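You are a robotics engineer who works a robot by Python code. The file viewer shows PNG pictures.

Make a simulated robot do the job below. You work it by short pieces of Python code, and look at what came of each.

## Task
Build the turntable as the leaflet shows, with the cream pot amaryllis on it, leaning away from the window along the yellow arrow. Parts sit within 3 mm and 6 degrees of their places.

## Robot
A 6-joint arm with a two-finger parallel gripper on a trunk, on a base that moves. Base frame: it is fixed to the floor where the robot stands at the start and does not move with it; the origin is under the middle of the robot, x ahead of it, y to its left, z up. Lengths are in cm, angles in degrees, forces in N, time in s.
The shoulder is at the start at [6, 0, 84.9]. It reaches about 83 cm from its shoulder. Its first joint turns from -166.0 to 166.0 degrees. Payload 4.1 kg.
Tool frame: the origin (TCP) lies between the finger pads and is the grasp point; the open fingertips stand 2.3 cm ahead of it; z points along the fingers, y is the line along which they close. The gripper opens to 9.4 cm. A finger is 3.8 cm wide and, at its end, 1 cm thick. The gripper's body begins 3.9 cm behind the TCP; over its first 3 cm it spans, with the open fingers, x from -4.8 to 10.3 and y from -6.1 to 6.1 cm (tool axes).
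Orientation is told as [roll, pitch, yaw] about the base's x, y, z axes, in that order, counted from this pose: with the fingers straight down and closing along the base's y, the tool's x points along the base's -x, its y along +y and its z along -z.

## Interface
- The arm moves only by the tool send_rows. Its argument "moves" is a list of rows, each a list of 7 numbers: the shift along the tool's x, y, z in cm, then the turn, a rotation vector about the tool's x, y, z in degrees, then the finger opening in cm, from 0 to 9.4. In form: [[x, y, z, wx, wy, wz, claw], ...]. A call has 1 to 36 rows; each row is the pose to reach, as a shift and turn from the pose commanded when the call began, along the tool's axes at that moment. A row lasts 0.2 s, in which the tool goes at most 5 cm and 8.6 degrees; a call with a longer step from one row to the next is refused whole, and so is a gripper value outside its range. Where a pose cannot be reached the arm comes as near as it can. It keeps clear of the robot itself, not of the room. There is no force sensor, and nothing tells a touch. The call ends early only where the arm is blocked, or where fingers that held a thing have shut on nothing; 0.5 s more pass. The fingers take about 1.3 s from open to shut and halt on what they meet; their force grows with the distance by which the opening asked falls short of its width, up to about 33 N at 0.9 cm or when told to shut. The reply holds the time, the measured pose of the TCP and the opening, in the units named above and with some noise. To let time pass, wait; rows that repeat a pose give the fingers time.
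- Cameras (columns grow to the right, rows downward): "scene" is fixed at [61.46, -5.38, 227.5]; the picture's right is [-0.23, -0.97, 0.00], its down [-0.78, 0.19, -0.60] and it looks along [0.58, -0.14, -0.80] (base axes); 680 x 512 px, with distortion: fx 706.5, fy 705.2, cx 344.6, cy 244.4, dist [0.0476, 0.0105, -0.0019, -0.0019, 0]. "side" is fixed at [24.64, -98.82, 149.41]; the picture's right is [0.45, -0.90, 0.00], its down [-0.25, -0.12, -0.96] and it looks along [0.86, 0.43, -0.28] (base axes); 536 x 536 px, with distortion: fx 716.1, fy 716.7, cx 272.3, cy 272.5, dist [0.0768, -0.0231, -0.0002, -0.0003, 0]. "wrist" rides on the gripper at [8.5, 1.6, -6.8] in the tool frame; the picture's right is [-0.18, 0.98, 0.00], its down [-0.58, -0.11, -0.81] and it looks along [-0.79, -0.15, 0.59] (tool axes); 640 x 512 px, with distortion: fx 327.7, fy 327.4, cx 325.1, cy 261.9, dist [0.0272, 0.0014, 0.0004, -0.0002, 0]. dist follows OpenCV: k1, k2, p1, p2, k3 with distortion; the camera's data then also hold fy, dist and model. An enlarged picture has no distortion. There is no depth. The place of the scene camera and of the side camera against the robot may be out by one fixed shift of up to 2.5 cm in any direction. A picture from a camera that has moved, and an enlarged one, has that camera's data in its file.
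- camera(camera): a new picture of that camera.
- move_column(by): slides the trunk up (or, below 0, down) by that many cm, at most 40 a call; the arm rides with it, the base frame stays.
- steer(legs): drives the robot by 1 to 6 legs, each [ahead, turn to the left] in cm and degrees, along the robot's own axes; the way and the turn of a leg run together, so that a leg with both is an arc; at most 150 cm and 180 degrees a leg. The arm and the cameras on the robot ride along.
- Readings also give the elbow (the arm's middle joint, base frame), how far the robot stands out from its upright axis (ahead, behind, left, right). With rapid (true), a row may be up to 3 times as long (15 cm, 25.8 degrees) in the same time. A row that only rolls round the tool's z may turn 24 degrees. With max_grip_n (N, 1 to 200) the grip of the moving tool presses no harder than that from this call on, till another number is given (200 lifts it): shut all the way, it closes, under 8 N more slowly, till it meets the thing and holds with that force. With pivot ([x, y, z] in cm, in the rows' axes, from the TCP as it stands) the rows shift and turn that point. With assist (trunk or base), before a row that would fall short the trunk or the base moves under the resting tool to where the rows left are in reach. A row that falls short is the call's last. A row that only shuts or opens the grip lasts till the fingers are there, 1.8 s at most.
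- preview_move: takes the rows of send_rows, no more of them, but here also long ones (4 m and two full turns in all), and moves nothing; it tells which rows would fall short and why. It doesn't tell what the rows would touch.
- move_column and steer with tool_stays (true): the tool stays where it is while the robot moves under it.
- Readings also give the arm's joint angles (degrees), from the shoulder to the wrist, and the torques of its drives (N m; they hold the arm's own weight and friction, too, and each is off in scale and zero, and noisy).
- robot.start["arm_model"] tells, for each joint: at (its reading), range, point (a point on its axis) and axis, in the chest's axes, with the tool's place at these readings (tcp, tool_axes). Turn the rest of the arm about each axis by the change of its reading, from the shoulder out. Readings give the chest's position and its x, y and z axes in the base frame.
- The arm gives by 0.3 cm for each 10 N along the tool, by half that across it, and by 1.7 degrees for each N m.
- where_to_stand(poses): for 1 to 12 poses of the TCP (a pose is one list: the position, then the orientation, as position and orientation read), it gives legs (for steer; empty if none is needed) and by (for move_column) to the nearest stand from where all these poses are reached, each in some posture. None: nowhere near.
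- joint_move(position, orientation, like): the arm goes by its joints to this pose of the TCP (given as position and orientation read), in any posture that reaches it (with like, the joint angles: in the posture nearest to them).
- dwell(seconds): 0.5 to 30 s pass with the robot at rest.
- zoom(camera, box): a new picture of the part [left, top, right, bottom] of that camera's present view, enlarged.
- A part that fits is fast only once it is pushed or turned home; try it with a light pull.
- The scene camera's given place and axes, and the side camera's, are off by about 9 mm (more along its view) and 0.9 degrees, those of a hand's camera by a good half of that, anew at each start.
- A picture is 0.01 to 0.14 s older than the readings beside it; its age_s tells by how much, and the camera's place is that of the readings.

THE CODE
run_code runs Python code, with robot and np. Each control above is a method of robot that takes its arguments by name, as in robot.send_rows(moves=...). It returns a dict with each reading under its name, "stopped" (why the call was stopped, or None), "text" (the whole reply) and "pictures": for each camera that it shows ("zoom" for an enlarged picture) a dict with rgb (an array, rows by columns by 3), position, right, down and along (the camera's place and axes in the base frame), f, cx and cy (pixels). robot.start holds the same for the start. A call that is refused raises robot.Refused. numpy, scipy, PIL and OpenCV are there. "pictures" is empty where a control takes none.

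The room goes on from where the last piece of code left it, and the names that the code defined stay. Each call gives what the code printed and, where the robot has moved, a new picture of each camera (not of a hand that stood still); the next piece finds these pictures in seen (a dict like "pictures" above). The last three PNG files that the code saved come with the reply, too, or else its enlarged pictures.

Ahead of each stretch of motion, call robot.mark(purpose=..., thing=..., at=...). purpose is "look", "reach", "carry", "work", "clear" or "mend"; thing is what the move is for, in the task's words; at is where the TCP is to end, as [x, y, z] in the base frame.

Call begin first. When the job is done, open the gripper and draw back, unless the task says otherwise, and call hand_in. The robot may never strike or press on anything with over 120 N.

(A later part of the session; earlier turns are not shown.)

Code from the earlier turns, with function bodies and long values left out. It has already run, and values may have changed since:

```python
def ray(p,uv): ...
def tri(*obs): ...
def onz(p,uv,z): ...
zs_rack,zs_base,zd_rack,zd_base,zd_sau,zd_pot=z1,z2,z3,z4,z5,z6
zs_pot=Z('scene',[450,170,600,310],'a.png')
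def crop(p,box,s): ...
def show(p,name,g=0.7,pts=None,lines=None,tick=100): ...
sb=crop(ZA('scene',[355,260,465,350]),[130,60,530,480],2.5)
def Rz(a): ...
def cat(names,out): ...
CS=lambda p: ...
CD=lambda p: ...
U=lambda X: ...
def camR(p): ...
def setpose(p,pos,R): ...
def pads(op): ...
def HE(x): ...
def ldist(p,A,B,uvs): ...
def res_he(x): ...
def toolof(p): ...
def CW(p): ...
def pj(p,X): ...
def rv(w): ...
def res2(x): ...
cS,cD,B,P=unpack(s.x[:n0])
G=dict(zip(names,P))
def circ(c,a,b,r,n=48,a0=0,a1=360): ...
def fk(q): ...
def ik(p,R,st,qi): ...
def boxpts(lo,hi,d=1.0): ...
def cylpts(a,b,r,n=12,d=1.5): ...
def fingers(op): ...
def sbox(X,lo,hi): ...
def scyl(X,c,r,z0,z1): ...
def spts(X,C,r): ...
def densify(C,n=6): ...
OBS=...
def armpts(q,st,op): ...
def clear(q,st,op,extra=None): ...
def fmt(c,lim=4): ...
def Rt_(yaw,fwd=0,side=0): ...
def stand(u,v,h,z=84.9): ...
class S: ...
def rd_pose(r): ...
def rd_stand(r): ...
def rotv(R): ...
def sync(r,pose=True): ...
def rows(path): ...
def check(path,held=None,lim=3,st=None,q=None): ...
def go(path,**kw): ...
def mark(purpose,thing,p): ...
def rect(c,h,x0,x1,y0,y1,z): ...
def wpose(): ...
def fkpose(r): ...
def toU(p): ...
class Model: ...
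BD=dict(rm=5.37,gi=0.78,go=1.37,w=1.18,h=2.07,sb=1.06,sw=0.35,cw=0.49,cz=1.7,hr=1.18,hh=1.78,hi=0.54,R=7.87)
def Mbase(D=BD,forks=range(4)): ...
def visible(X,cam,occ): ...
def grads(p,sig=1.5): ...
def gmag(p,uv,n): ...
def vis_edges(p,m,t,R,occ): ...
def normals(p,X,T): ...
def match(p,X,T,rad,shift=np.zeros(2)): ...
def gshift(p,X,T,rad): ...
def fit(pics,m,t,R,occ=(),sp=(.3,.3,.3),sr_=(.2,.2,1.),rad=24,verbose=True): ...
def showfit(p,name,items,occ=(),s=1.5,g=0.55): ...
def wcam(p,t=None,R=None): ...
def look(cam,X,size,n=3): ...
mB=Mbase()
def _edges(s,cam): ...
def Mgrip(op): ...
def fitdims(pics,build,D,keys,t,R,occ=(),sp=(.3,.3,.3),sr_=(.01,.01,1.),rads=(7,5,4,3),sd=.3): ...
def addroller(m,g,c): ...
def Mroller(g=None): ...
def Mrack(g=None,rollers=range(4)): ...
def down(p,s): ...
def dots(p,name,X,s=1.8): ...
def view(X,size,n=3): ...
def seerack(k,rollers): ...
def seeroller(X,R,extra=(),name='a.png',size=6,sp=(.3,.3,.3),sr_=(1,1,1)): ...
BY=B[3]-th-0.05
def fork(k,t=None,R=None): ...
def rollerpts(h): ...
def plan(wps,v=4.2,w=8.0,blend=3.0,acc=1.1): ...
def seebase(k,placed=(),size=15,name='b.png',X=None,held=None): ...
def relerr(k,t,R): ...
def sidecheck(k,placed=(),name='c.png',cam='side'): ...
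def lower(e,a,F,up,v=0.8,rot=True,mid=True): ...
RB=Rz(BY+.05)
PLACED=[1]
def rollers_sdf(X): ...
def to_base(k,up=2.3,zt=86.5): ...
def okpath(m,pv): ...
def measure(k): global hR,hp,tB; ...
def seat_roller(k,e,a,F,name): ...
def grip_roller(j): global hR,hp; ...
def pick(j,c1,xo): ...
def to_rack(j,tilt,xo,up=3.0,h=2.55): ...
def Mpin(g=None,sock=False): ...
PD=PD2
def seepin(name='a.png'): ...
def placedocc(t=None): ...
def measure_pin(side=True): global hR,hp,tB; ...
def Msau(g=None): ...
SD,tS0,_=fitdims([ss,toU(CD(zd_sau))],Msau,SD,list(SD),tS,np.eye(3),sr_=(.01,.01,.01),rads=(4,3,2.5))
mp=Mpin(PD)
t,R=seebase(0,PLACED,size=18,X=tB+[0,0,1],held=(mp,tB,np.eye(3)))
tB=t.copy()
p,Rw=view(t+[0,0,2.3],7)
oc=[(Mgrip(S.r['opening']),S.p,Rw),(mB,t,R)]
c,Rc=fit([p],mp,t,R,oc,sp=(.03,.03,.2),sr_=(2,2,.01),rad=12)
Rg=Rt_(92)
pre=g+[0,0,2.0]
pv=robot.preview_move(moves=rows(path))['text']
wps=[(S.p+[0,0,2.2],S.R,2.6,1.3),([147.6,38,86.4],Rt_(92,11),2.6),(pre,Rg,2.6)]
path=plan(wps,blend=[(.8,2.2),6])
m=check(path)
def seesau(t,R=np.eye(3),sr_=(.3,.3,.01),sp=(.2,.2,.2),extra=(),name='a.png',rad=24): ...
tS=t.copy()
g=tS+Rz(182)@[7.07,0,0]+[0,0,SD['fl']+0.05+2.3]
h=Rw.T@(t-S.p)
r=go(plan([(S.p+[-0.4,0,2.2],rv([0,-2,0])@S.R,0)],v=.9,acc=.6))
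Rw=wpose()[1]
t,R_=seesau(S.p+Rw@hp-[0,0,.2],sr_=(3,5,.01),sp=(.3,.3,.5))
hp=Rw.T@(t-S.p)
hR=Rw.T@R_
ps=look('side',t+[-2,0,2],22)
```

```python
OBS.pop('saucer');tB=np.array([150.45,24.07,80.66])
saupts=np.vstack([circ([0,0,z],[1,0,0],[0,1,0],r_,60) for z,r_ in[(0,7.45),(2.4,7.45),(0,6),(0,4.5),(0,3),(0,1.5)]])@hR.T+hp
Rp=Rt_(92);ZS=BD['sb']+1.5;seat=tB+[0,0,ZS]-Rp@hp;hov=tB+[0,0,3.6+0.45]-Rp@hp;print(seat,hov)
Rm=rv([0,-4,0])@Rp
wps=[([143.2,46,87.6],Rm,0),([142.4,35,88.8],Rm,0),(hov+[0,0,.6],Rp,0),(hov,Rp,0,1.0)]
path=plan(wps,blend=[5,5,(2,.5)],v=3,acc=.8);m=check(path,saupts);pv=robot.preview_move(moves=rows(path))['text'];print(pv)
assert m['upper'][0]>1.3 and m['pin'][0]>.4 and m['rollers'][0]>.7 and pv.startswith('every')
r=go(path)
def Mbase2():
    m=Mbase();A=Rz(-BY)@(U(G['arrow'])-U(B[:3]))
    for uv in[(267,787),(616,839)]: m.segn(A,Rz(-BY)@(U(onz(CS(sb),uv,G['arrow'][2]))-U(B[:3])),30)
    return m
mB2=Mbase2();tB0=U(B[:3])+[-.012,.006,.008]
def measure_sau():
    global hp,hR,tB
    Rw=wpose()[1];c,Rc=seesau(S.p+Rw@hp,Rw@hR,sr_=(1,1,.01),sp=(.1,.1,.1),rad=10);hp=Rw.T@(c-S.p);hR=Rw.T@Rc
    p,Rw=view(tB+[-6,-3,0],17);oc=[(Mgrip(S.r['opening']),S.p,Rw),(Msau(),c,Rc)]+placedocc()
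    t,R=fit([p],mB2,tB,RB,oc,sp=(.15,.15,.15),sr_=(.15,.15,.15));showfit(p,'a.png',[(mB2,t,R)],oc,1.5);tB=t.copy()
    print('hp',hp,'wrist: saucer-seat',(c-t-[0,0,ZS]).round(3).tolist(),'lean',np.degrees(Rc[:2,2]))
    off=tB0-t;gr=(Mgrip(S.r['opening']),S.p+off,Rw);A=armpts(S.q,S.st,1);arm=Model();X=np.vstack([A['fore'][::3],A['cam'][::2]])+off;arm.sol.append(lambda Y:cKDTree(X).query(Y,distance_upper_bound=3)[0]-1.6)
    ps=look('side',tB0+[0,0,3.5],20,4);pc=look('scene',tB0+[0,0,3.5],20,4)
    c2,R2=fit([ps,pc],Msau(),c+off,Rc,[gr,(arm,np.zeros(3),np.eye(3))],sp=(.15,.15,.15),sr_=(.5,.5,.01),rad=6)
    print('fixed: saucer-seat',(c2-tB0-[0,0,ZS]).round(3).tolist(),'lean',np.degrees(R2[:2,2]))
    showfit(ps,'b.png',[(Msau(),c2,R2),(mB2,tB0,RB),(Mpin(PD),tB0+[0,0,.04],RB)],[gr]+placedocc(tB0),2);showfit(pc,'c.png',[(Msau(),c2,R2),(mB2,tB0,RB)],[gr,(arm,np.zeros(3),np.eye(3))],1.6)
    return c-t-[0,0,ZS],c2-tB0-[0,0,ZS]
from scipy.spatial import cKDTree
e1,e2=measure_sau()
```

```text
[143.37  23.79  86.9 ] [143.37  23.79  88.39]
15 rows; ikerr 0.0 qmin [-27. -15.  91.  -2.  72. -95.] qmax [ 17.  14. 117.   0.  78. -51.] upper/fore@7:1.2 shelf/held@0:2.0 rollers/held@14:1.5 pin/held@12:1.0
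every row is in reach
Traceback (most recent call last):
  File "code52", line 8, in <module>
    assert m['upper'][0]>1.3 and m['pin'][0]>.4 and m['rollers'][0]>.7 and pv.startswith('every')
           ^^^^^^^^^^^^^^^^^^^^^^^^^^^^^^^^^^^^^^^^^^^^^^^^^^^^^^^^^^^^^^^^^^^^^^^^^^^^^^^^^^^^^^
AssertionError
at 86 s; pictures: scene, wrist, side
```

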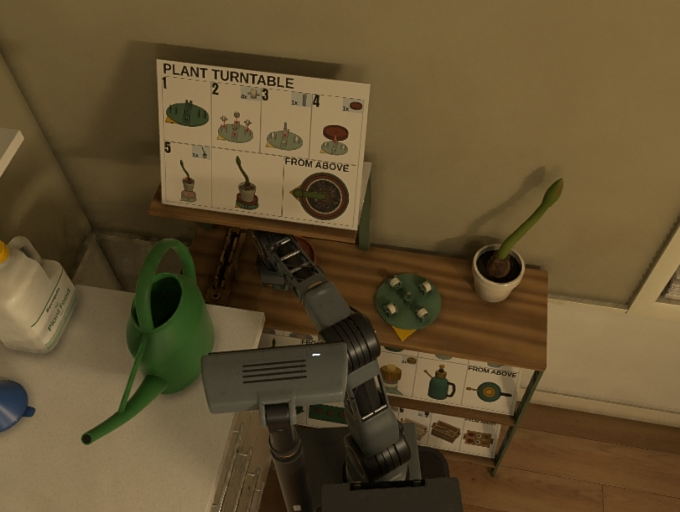

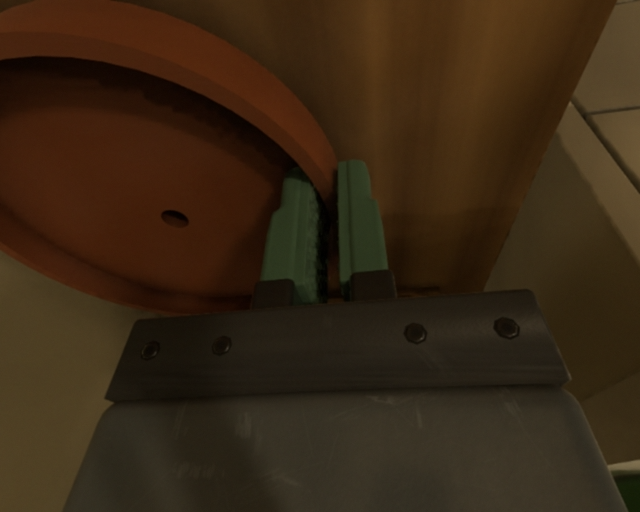

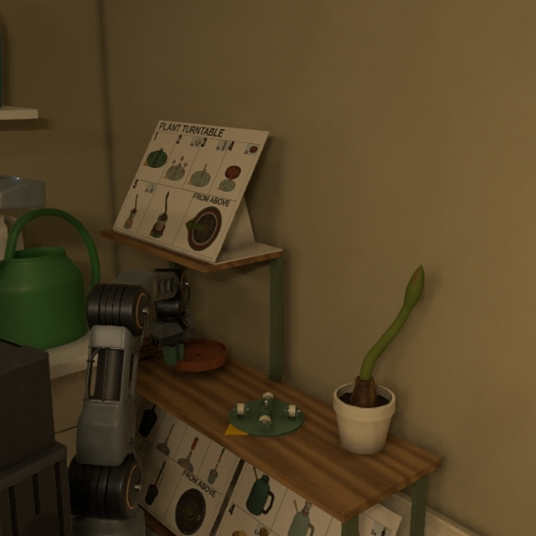

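```python
from scipy.spatial import cKDTree
def Mbase2():
    m=Mbase();A=Rz(-BY)@(U(G['arrow'])-U(B[:3]))
    for uv in[(267,787),(616,839)]: m.segn(A,Rz(-BY)@(U(onz(CS(sb),uv,G['arrow'][2]))-U(B[:3])),30)
    return m
mB2=Mbase2();tB0=U(B[:3])+[-.012,.006,.008]
def measure_sau():
    global hp,hR,tB
    Rw=wpose()[1];c,Rc=seesau(S.p+Rw@hp,Rw@hR,sr_=(1,1,.01),sp=(.1,.1,.1),rad=10);hp=Rw.T@(c-S.p);hR=Rw.T@Rc
    p,Rw=view(tB+[-6,-3,0],17);oc=[(Mgrip(S.r['opening']),S.p,Rw),(Msau(),c,Rc)]+placedocc()
    t,R=fit([p],mB2,tB,RB,oc,sp=(.15,.15,.15),sr_=(.15,.15,.15));showfit(p,'a.png',[(mB2,t,R)],oc,1.5);tB=t.copy()
    print('hp',hp,'wrist: saucer-seat',(c-t-[0,0,ZS]).round(3).tolist(),'lean',np.degrees(Rc[:2,2]))
    off=tB0-t;gr=(Mgrip(S.r['opening']),S.p+off,Rw);A=armpts(S.q,S.st,1);arm=Model();X=cKDTree(np.vstack([A['fore'],A['cam']])+off);arm.sol.append(lambda Y:X.query(Y,distance_upper_bound=3)[0]-1.2)
    ps=look('side',tB0+[0,0,3.5],20,4);pc=look('scene',tB0+[0,0,3.5],20,4)
    c2,R2=fit([ps,pc],Msau(),c+off,Rc,[gr,(arm,np.zeros(3),np.eye(3))],sp=(.15,.15,.15),sr_=(.5,.5,.01),rad=6)
    print('fixed: saucer-seat',(c2-tB0-[0,0,ZS]).round(3).tolist(),'lean',np.degrees(R2[:2,2]))
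    showfit(ps,'b.png',[(Msau(),c2,R2),(mB2,tB0,RB),(Mpin(PD),tB0+[0,0,.04],RB)],[gr]+placedocc(tB0),2);showfit(pc,'c.png',[(Msau(),c2,R2),(mB2,tB0,RB)],[gr,(arm,np.zeros(3),np.eye(3))],1.6)
    return c-t-[0,0,ZS],c2-tB0-[0,0,ZS]
Rm=rv([0,-5,0])@Rp
wps=[([142.8,46,87.3],Rm,0),([141.5,35,88.5],Rm,0),(hov+[0,0,.6],Rp,0),(hov,Rp,0,1.0)]
path=plan(wps,blend=[5,5,(2,.5)],v=3,acc=.8);m=check(path,saupts);pv=robot.preview_move(moves=rows(path))['text'];print(pv)
assert m['upper'][0]>1.3 and m['pin'][0]>.4 and m['rollers'][0]>.7 and pv.startswith('every')
r=go(path)
e1,e2=measure_sau()
```

```text
15 rows; ikerr 0.0 qmin [-27. -16.  91.  -3.  71. -95.] qmax [ 17.  14. 119.   0.  78. -50.] upper/fore@7:1.6 shelf/held@0:1.9 rollers/held@14:1.5 pin/held@12:1.0
every row is in reach
t 89.1 stopped None at [143.31  23.74  88.39] err [-0.06 -0.05  0.  ] [ 0.01 -0.3  -0.1 ] open 0.82 q [ 17.  -13.3 116.3   0.1  76.8 -95.2] chest [107.5   24.05  78.86] tq [-0.7, -6.37, 0.06, -7.88, -0.06, -0.22, -0.03]
fit n [275] rms 0.63 dx [-0.007, -0.009, -0.003, -0.082, 0.041, -0.0] sd [0.03 0.02 0.03 0.2  0.21 0.01]
fit n [144] rms 0.82 dx [-0.086, -0.114, 0.09, -0.05, -0.004, 0.142] sd [0.01 0.02 0.05 0.14 0.14 0.13]
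hp [-0.03 -7.08  3.68] wrist: saucer-seat [0.089, 0.103, 1.415] lean [-0.29  0.17]
fit n [284, 133] rms 0.72 dx [-0.065, -0.008, 0.136, 0.116, 0.266, 0.0] sd [0.02 0.01 0.02 0.18 0.13 0.01]
fixed: saucer-seat [0.024, 0.095, 1.551] lean [-0.02  0.05]
at 89 s; pictures: scene, wrist, side, a.png, b.png, c.png
```

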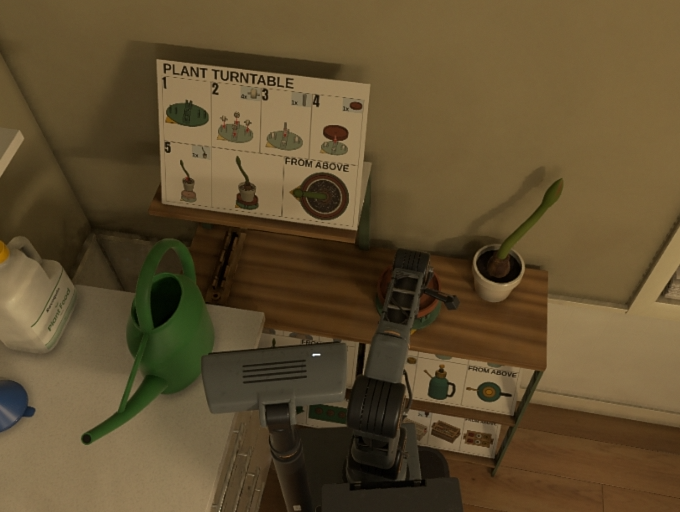

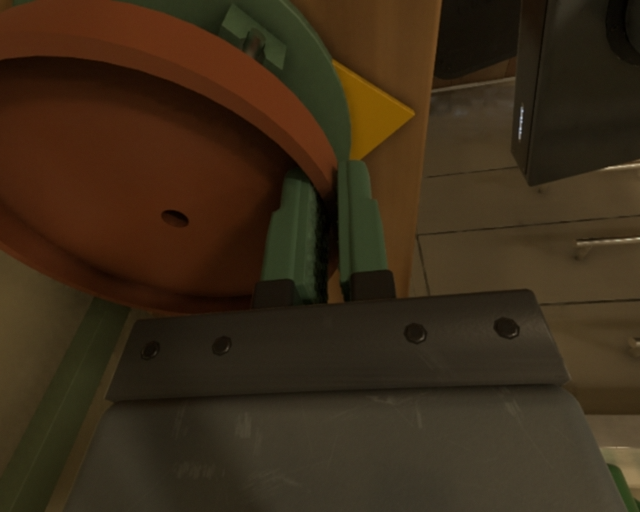

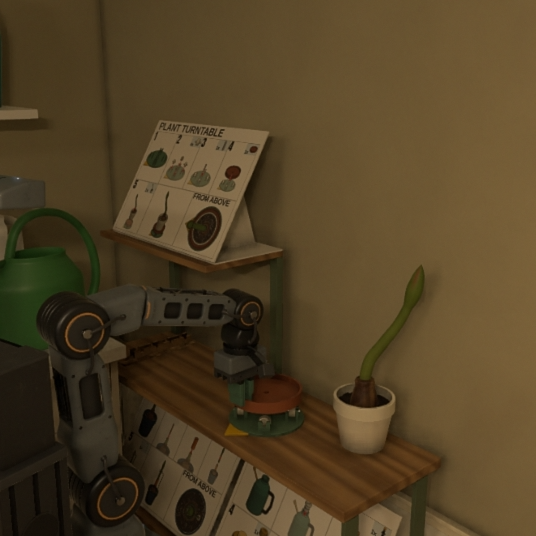

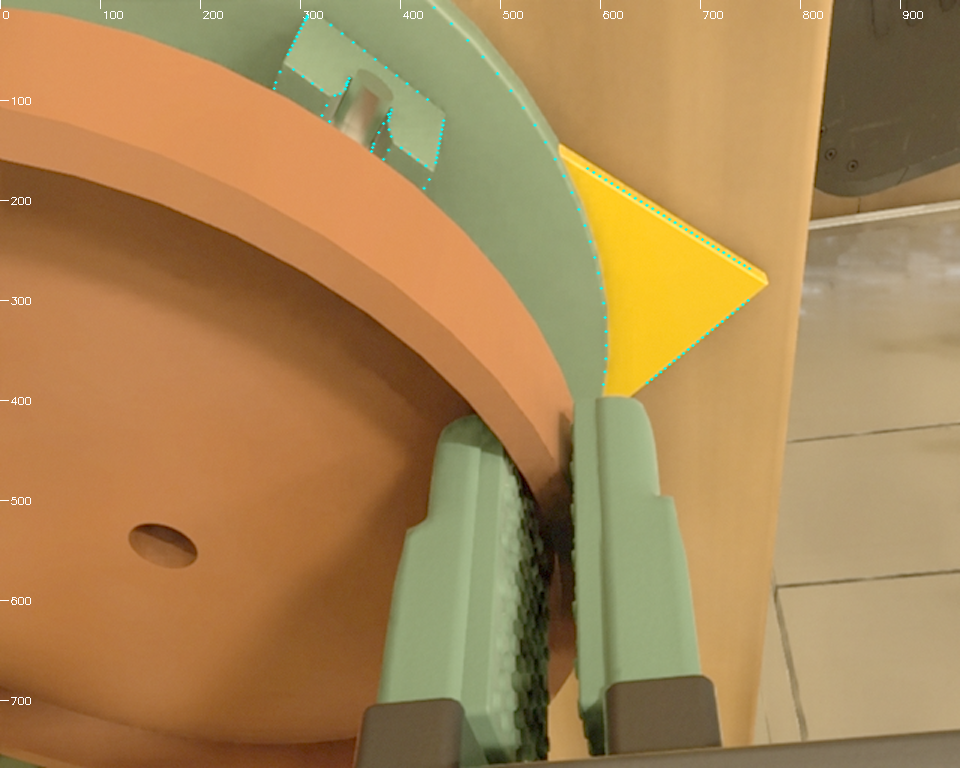

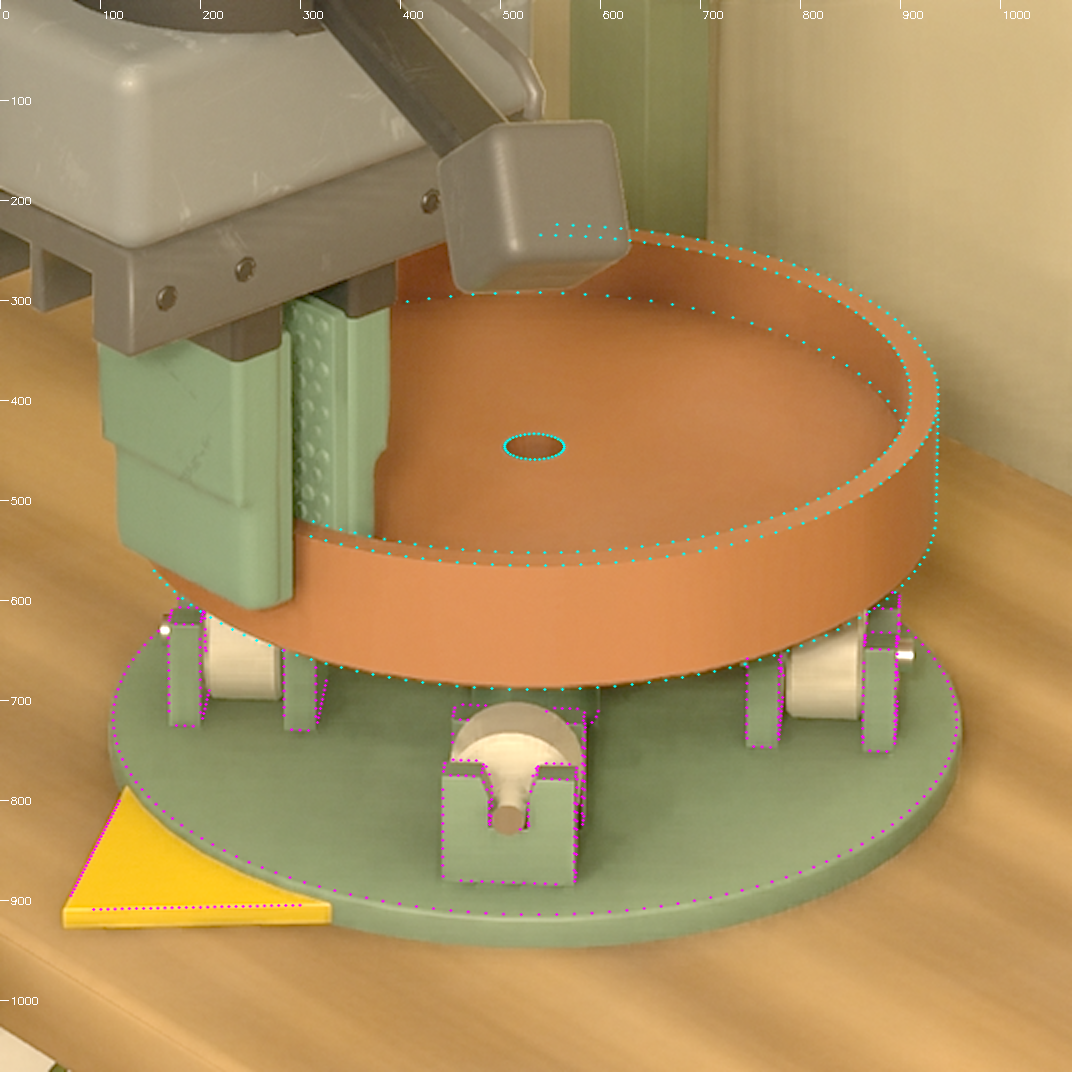

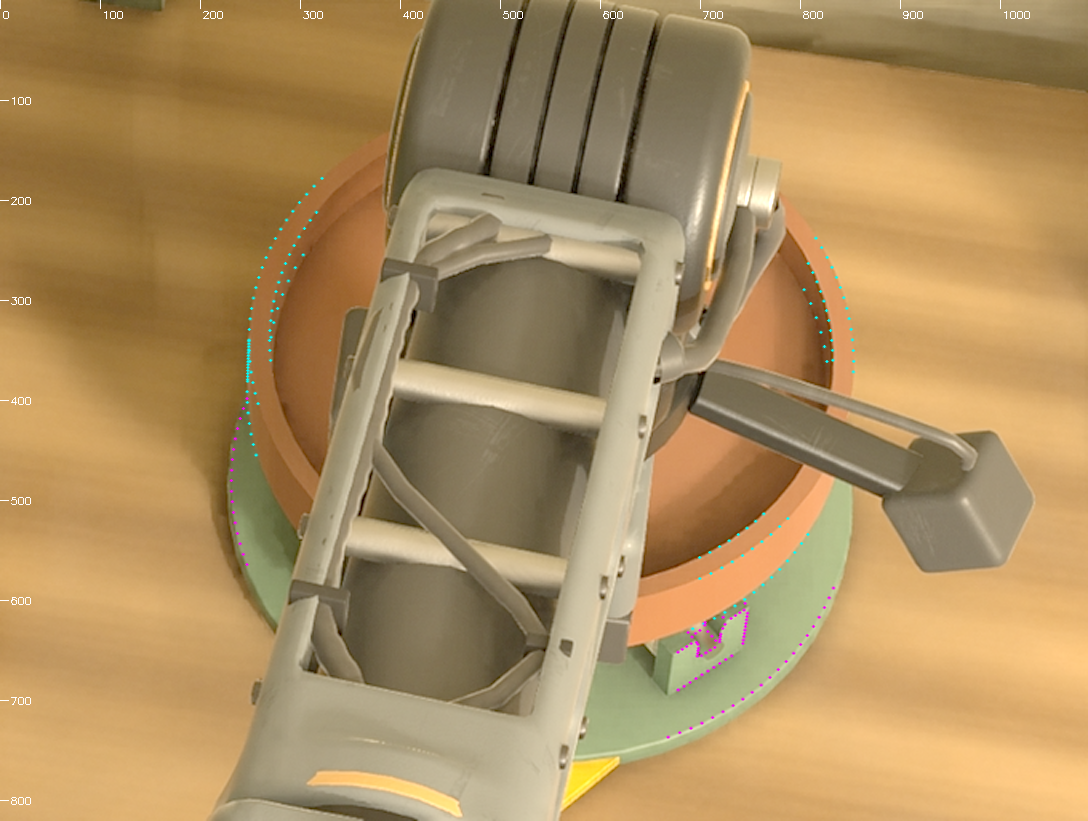

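```python
d=np.array([-0.035,-0.08,0])
r=go(plan([(S.p+d+[0,0,-.2],S.R,0),(S.p+d+[0,0,-.85],S.R,0)],v=.35,acc=.4,blend=.1));e1,e2=measure_sau()
assert abs(e2[2]-0.7)<.15 and np.hypot(*e2[:2])<.12
r=go(plan([(S.p+[-e2[0]*.5,-e2[1]*.5,-e2[2]-0.05],S.R,0)],v=.35,acc=.4));e1,e2=measure_sau()
p,_=view(S.p+S.R@hp+[0,0,1.2],5);show(p,'c.png',.6)
```

```text
t 90.1 stopped None at [143.17  23.82  87.58] err [-0.16  0.11  0.04] [ 0.11 -0.3  -0.1 ] open 0.82 q [ 17.1 -13.2 117.5   0.1  75.4 -95.4] chest [107.49  24.06  78.87] tq [-0.32, -6.26, 0.03, -7.8, 0.0, -0.2, -0.02]
fit n [275] rms 0.6 dx [-0.009, -0.003, 0.006, -0.003, 0.055, -0.0] sd [0.03 0.02 0.03 0.2  0.21 0.01]
fit n [125] rms 0.66 dx [-0.095, -0.09, -0.035, -0.031, -0.001, 0.086] sd [0.01 0.03 0.05 0.15 0.15 0.13]
hp [-0.02 -7.07  3.67] wrist: saucer-seat [0.14, 0.116, 0.607] lean [-0.23  0.09]
fit n [284, 127] rms 0.7 dx [-0.128, -0.102, 0.171, 0.087, 0.119, 0.0] sd [0.02 0.01 0.02 0.18 0.13 0.01]
fixed: saucer-seat [0.012, 0.014, 0.777] lean [-0.11  0.  ]
t 91.1 stopped None at [143.24  23.71  86.77] err [-0.09  0.01  0.06] [ 0.21 -0.39  0.  ] open 0.82 q [ 17.1 -13.1 118.8   0.2  73.9 -95.5] chest [107.48  24.06  78.87] tq [0.2, -5.94, -0.16, -6.72, -0.1, -0.24, -0.02]
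fit n [275] rms 0.66 dx [0.006, 0.001, -0.011, -0.044, -0.049, -0.0] sd [0.02 0.02 0.03 0.2  0.21 0.01]
fit n [102] rms 0.52 dx [0.046, -0.039, -0.057, -0.003, -0.006, 0.035] sd [0.01 0.03 0.05 0.15 0.15 0.13]
hp [-0.03 -7.08  3.68] wrist: saucer-seat [0.102, 0.151, -0.159] lean [-0.4  -0.01]
fit n [286, 129] rms 0.69 dx [-0.193, -0.124, 0.185, 0.102, 0.228, 0.0] sd [0.02 0.01 0.02 0.18 0.13 0.01]
fixed: saucer-seat [-0.091, 0.026, 0.026] lean [-0.17 -0.11]
at 91 s; pictures: scene, wrist, side, a.png, b.png, c.png
```

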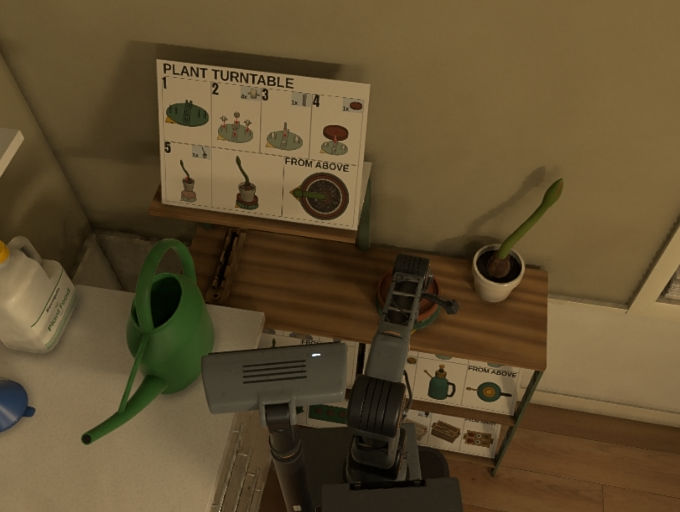

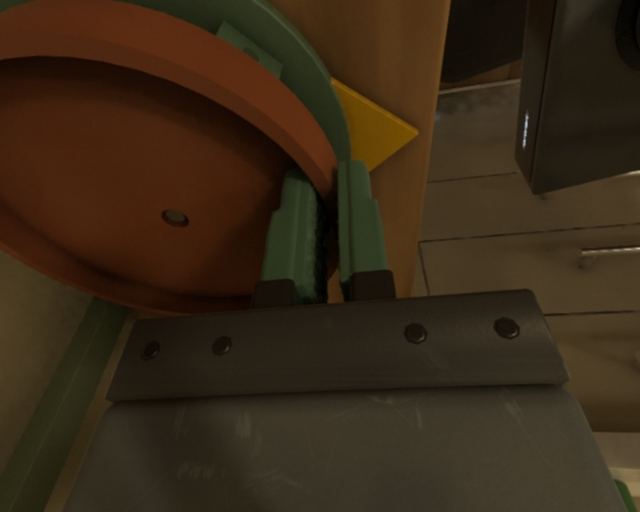

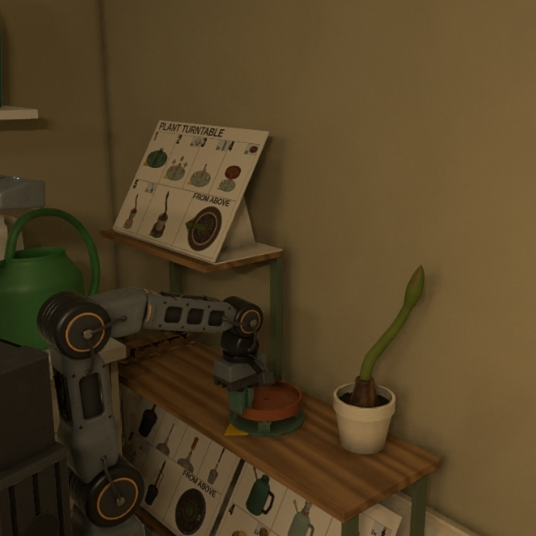

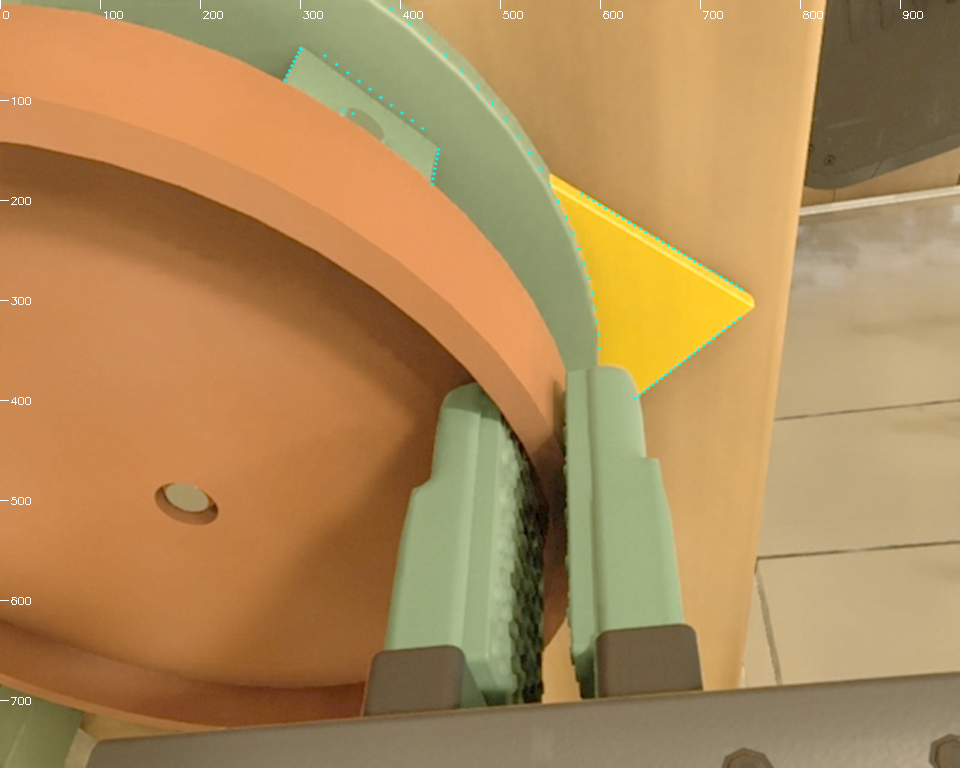

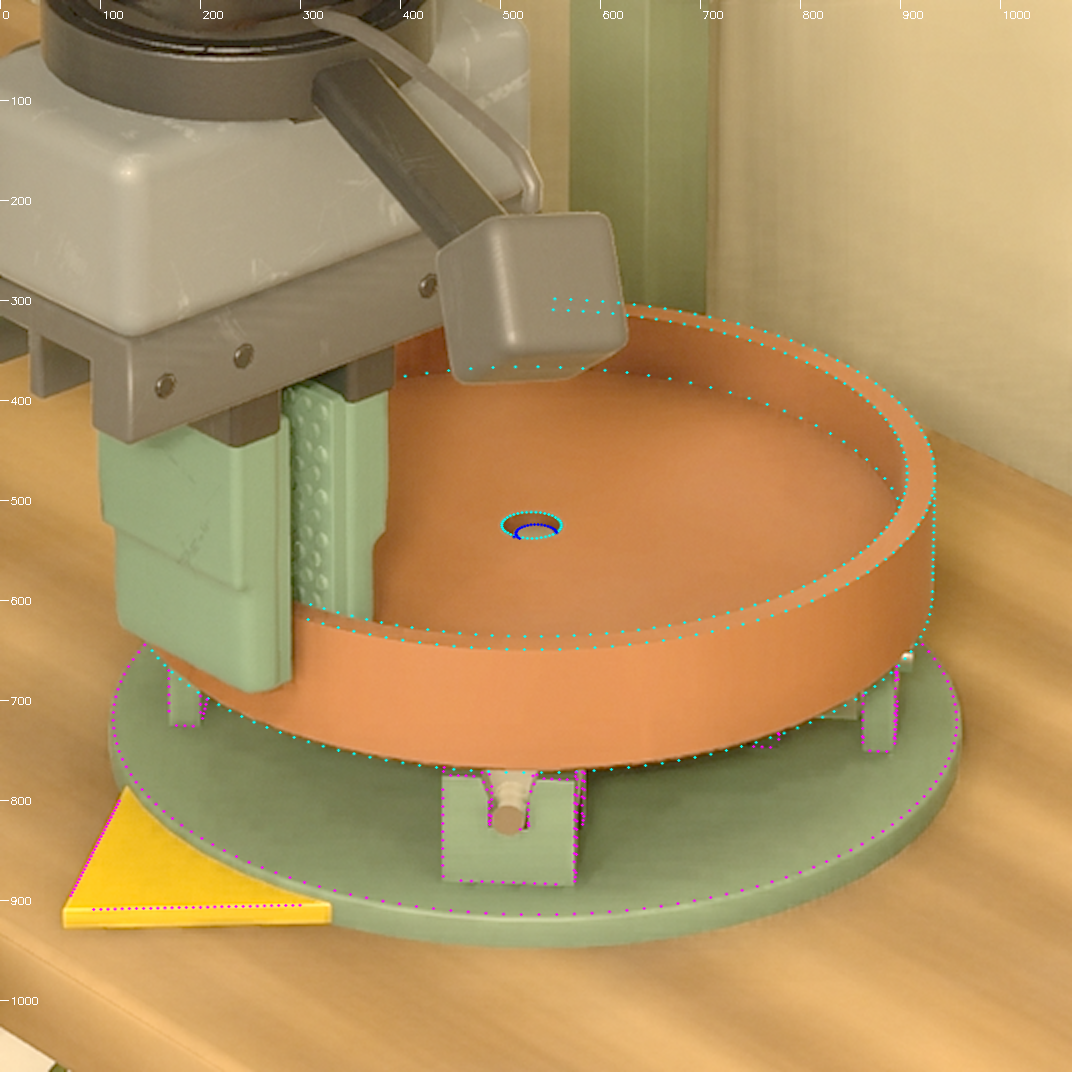

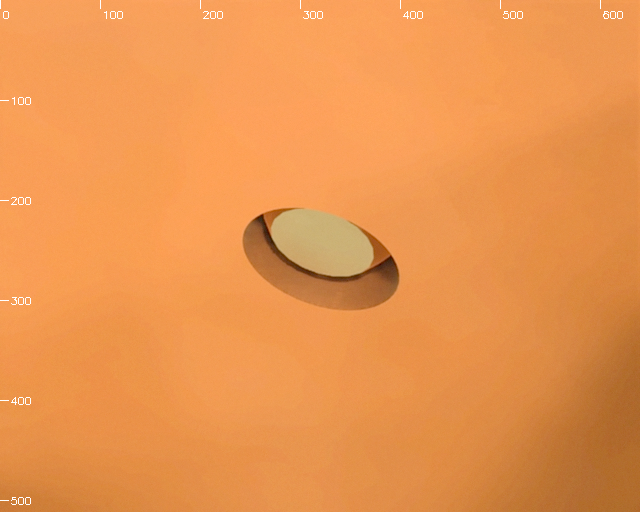

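```python
mark('clear','saucer',S.p);r=go([(S.p,S.R,2.6)])
QD=dict(R=5.6,Ri=5.0,H=9.8,hc=7.3,Rc=5.6,Rt=5.2,Rb=4.2,b=0.15)
def Mpot(g=None):
    g=g or QD;m=Model();z=np.array([0,0,1.])
    m.cyl(0*z,g['hc']*z,g['Rb'],r2=g['Rt']);m.cyl(g['hc']*z,(g['H']-g['b'])*z,g['Rc'],r2=g['R'],ri=g['Ri'])
    for h,r_,n in[(0,g['Rb'],100),(g['hc'],g['Rc'],120),(g['H']-g['b'],g['R'],120),(g['H'],g['Ri'],120)]: m.ringn(h*z,z,r_,n)
    m.cyl(7*z,13.5*z,3.0,False,r2=2.0);m.cyl(13*z,19*z,1.6,False)
    return m
tQ=U(tri((CS(zs_pot),(245,345)),(CD(zd_pot),(229,359)))[0]);print(tQ)
sq=look('scene',tQ-[0,0,3],22,6);dq=look('side',tQ-[0,0,3],19,6)
QD['H']=tQ[2]-80.08;QD['hc']=QD['H']-2.5
QD,tQ0,_=fitdims([sq,dq],Mpot,QD,list(QD),np.r_[tQ[:2],80.08],np.eye(3),sr_=(.01,.01,.01),rads=(9,6,4,3))
showfit(sq,'a.png',[(Mpot(),tQ0,np.eye(3))],s=1.7,g=.45);showfit(dq,'b.png',[(Mpot(),tQ0,np.eye(3))],s=2,g=.45)
sq2=look('scene',tQ+[2,-3,13],36,4);dq2=look('side',tQ+[2,-3,14],32,4)
sq2=crop(sq2,[130,0,600,510],1.8);dq2=crop(dq2,[100,0,436,536],1.8)
show(sq2,'t1.png',.6);show(dq2,'t2.png',.6);cat(['t1.png','t2.png'],'c.png')
```

```text
t 91.9 stopped None at [143.2   23.69  86.69] err [-0.13 -0.01 -0.02] [ 0.   0.  -0.2] open 2.62 q [ 17.1 -12.9 118.8   0.   74.2 -95.4] chest [107.47  24.05  78.86] tq [-0.55, -4.99, 0.11, -6.9, -0.02, -0.19, -0.01]
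[158.2    4.27  90.2 ]
rms 0.38 [158.128, 4.263, 80.149] [ 0. -0.  0.] {'R': 5.354, 'Ri': 5.355, 'H': 10.154, 'hc': 7.648, 'Rc': 5.962, 'Rt': 5.587, 'Rb': 4.274, 'b': 0.001}
at 92 s; pictures: scene, wrist, side, a.png, b.png, c.png
```

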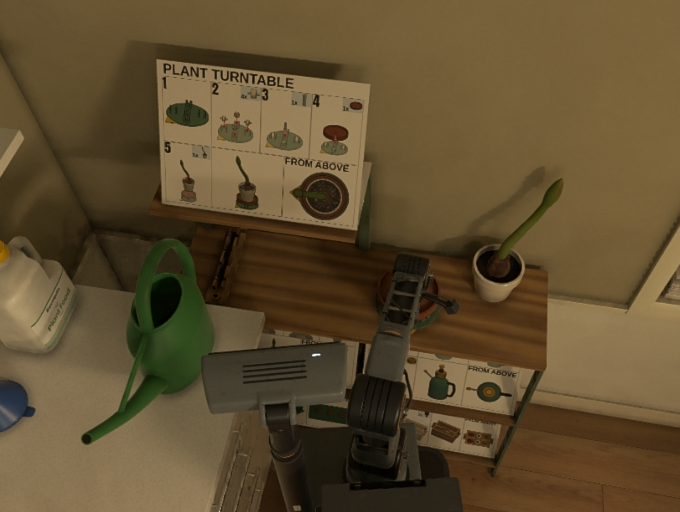

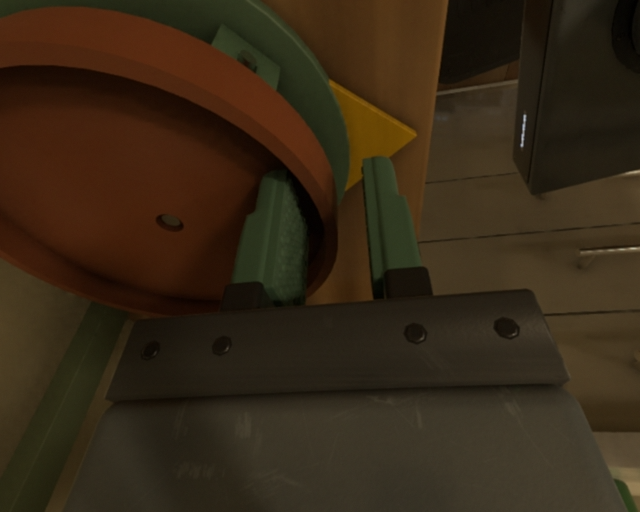

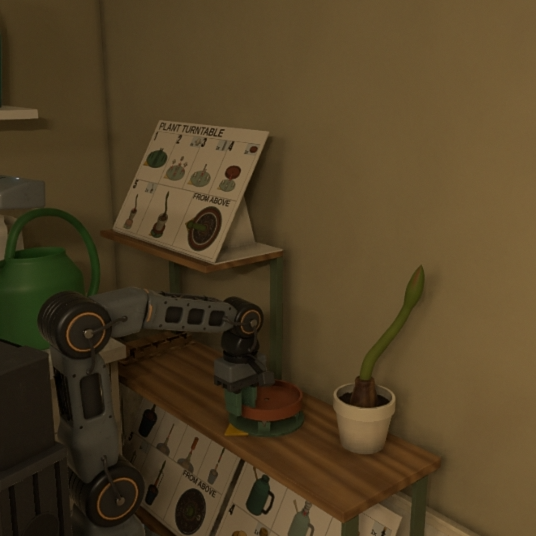

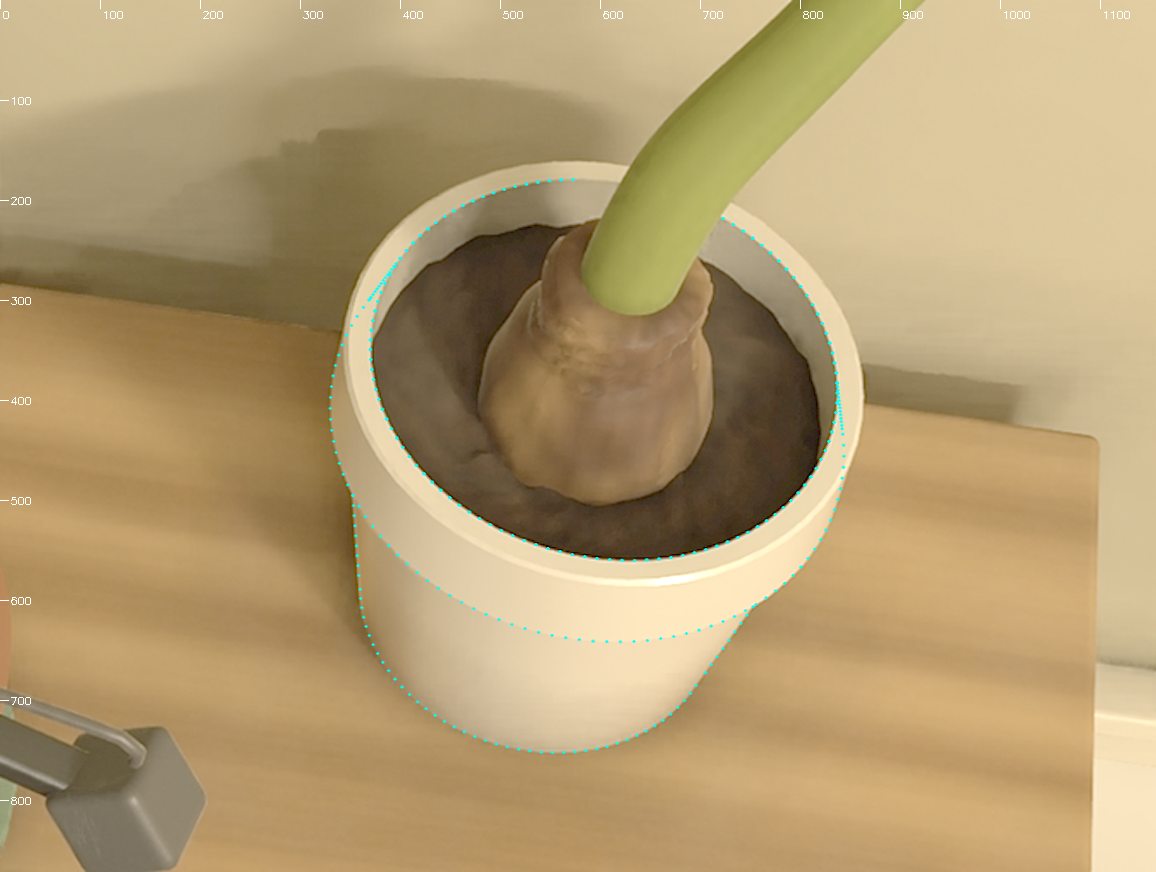

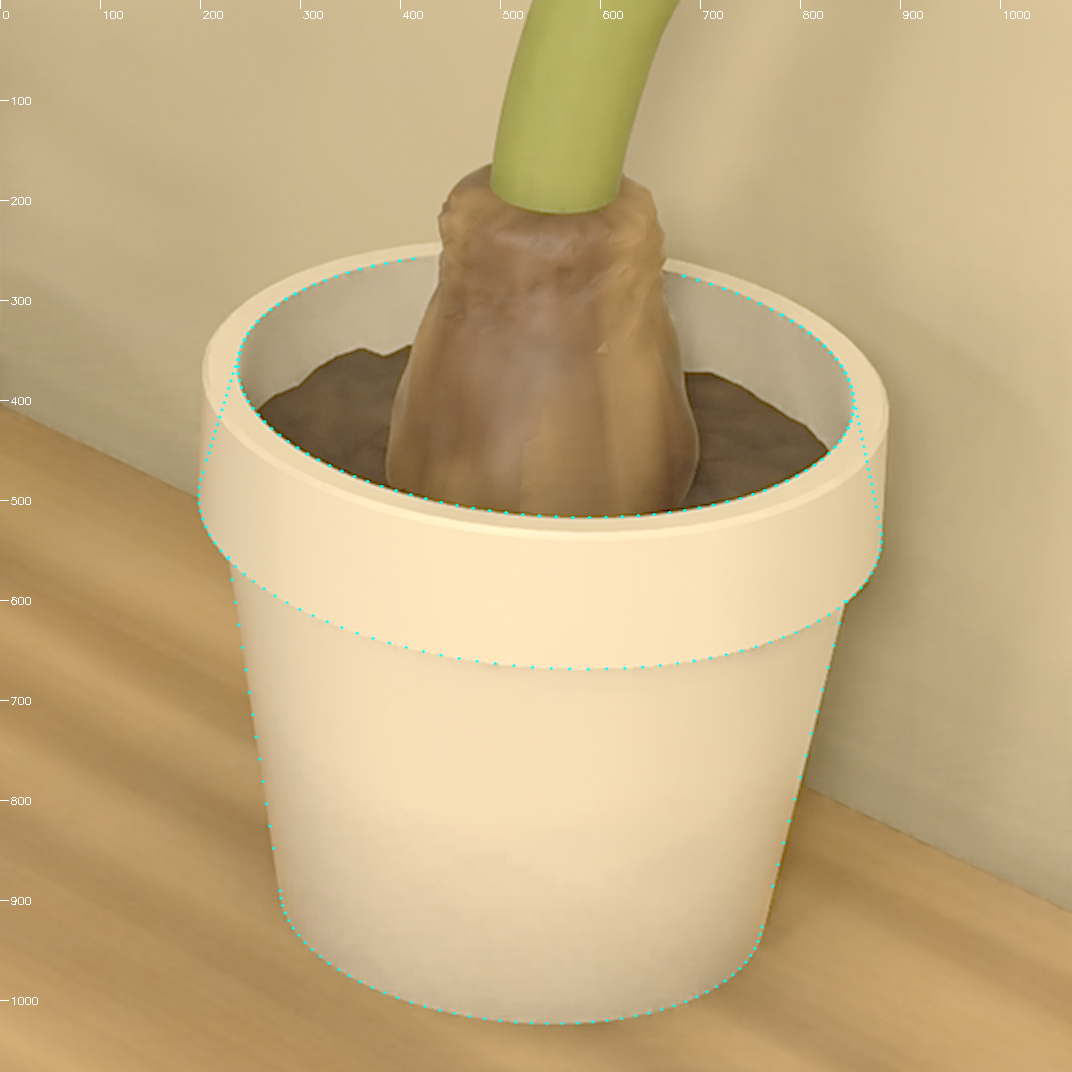

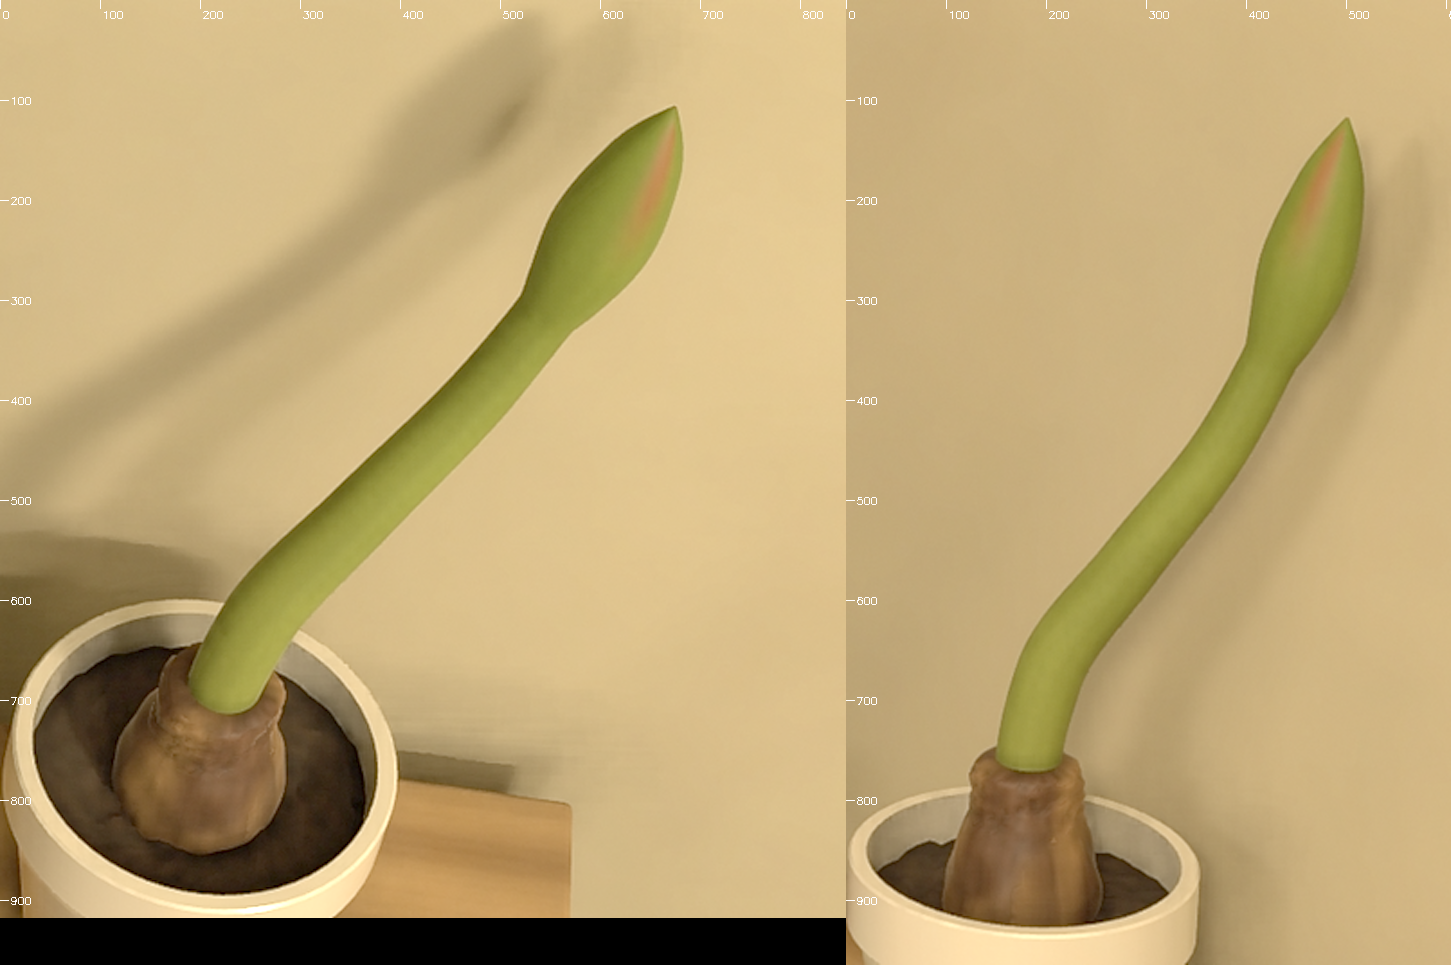

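```python
QD.update(R=5.97,b=0.12)
QD,tQ0,_=fitdims([sq,dq],Mpot,QD,list(QD),tQ0,np.eye(3),sr_=(.01,.01,.01),rads=(2.5,2))
stem=[]
for a_,b_ in[((675,106),(501,118)),((600,232),(462,262)),((547,310),(425,356)),((226,686),(183,758))]:
    X,e_=tri((sq2,a_),(dq2,b_));d=X-tQ0;stem.append(d);print(d,e_,np.hypot(*d[:2]),np.degrees(np.arctan2(d[1],d[0])))
d=stem[0]-stem[3];print('tip-neck',np.degrees(np.arctan2(d[1],d[0])))
LEAN=np.degrees(np.arctan2(stem[0][1],stem[0][0]));n_=Rz(LEAN)@[0,1,0]
def onplane(p,uv):
    o,d=ray(p,uv);return Rz(-LEAN)@(o+d*((tQ0-o)@n_)/(d@n_)-tQ0)
STEM=np.array([onplane(dq2,uv) for uv in[(183,758),(192,700),(215,650),(265,585),(320,520),(375,447),(425,356),(445,310),(462,262),(482,190),(501,118)]]);print(STEM)
print(np.array([onplane(sq2,uv) for uv in[(226,686),(270,605),(350,525),(450,425),(547,310)]]))
d=U(G['arrow'])-tB0;ARROW=np.degrees(np.arctan2(d[1],d[0]))%360;print('arrow',ARROW,BY-45)
e1,e2=measure_sau()
```

```text
rms 0.42 [158.124, 4.26, 80.152] [ 0. -0.  0.] {'R': 5.97, 'Ri': 5.356, 'H': 10.155, 'hc': 7.642, 'Rc': 5.954, 'Rt': 5.592, 'Rb': 4.273, 'b': 0.109}
[ 4.33 -8.27 37.33] [0.03 0.03] 9.333319521820734 -62.362774826158635
[ 3.9  -7.36 32.39] [0.05 0.05] 8.331101844931853 -62.124986965001995
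[ 3.48 -6.53 29.14] [0.03 0.03] 7.3939651474340025 -61.9627326150228
[-0.07 -0.09 13.86] [0.02 0.02] 0.11784890726309756 -128.91907221485275
tip-neck -61.695718211118354
[[ 0.03 -0.   13.83]
 [ 0.25 -0.   15.99]
 [ 0.96  0.   17.91]
 [ 2.54 -0.   20.49]
 [ 4.26 -0.   23.04]
 [ 5.94  0.   25.82]
 [ 7.38  0.   29.14]
 [ 7.93 -0.   30.77]
 [ 8.38 -0.   32.43]
 [ 8.86 -0.   34.89]
 [ 9.31 -0.   37.31]]
[[ 0.12 -0.   13.66]
 [ 0.88 -0.   17.59]
 [ 2.88 -0.   20.81]
 [ 5.3  -0.   24.7 ]
 [ 7.36 -0.   29.25]]
arrow 180.40019212841085 180.26882148376083
fit n [327] rms 0.58 dx [0.277, 0.139, 0.132, 0.262, -0.063, 0.0] sd [0.02 0.02 0.02 0.21 0.18 0.01]
fit n [118] rms 1.02 dx [0.128, 0.11, 0.082, 0.03, 0.044, -0.139] sd [0.02 0.03 0.06 0.15 0.15 0.13]
hp [-0.16 -7.36  3.55] wrist: saucer-seat [0.223, 0.167, -0.165] lean [-0.02 -0.09]
fit n [278, 134] rms 0.68 dx [-0.041, -0.036, 0.164, 0.016, -0.104, -0.0] sd [0.02 0.01 0.02 0.19 0.13 0.01]
fixed: saucer-seat [0.182, 0.131, -0.001] lean [-0.13 -0.11]
at 92 s; pictures: a.png, b.png, c.png
```

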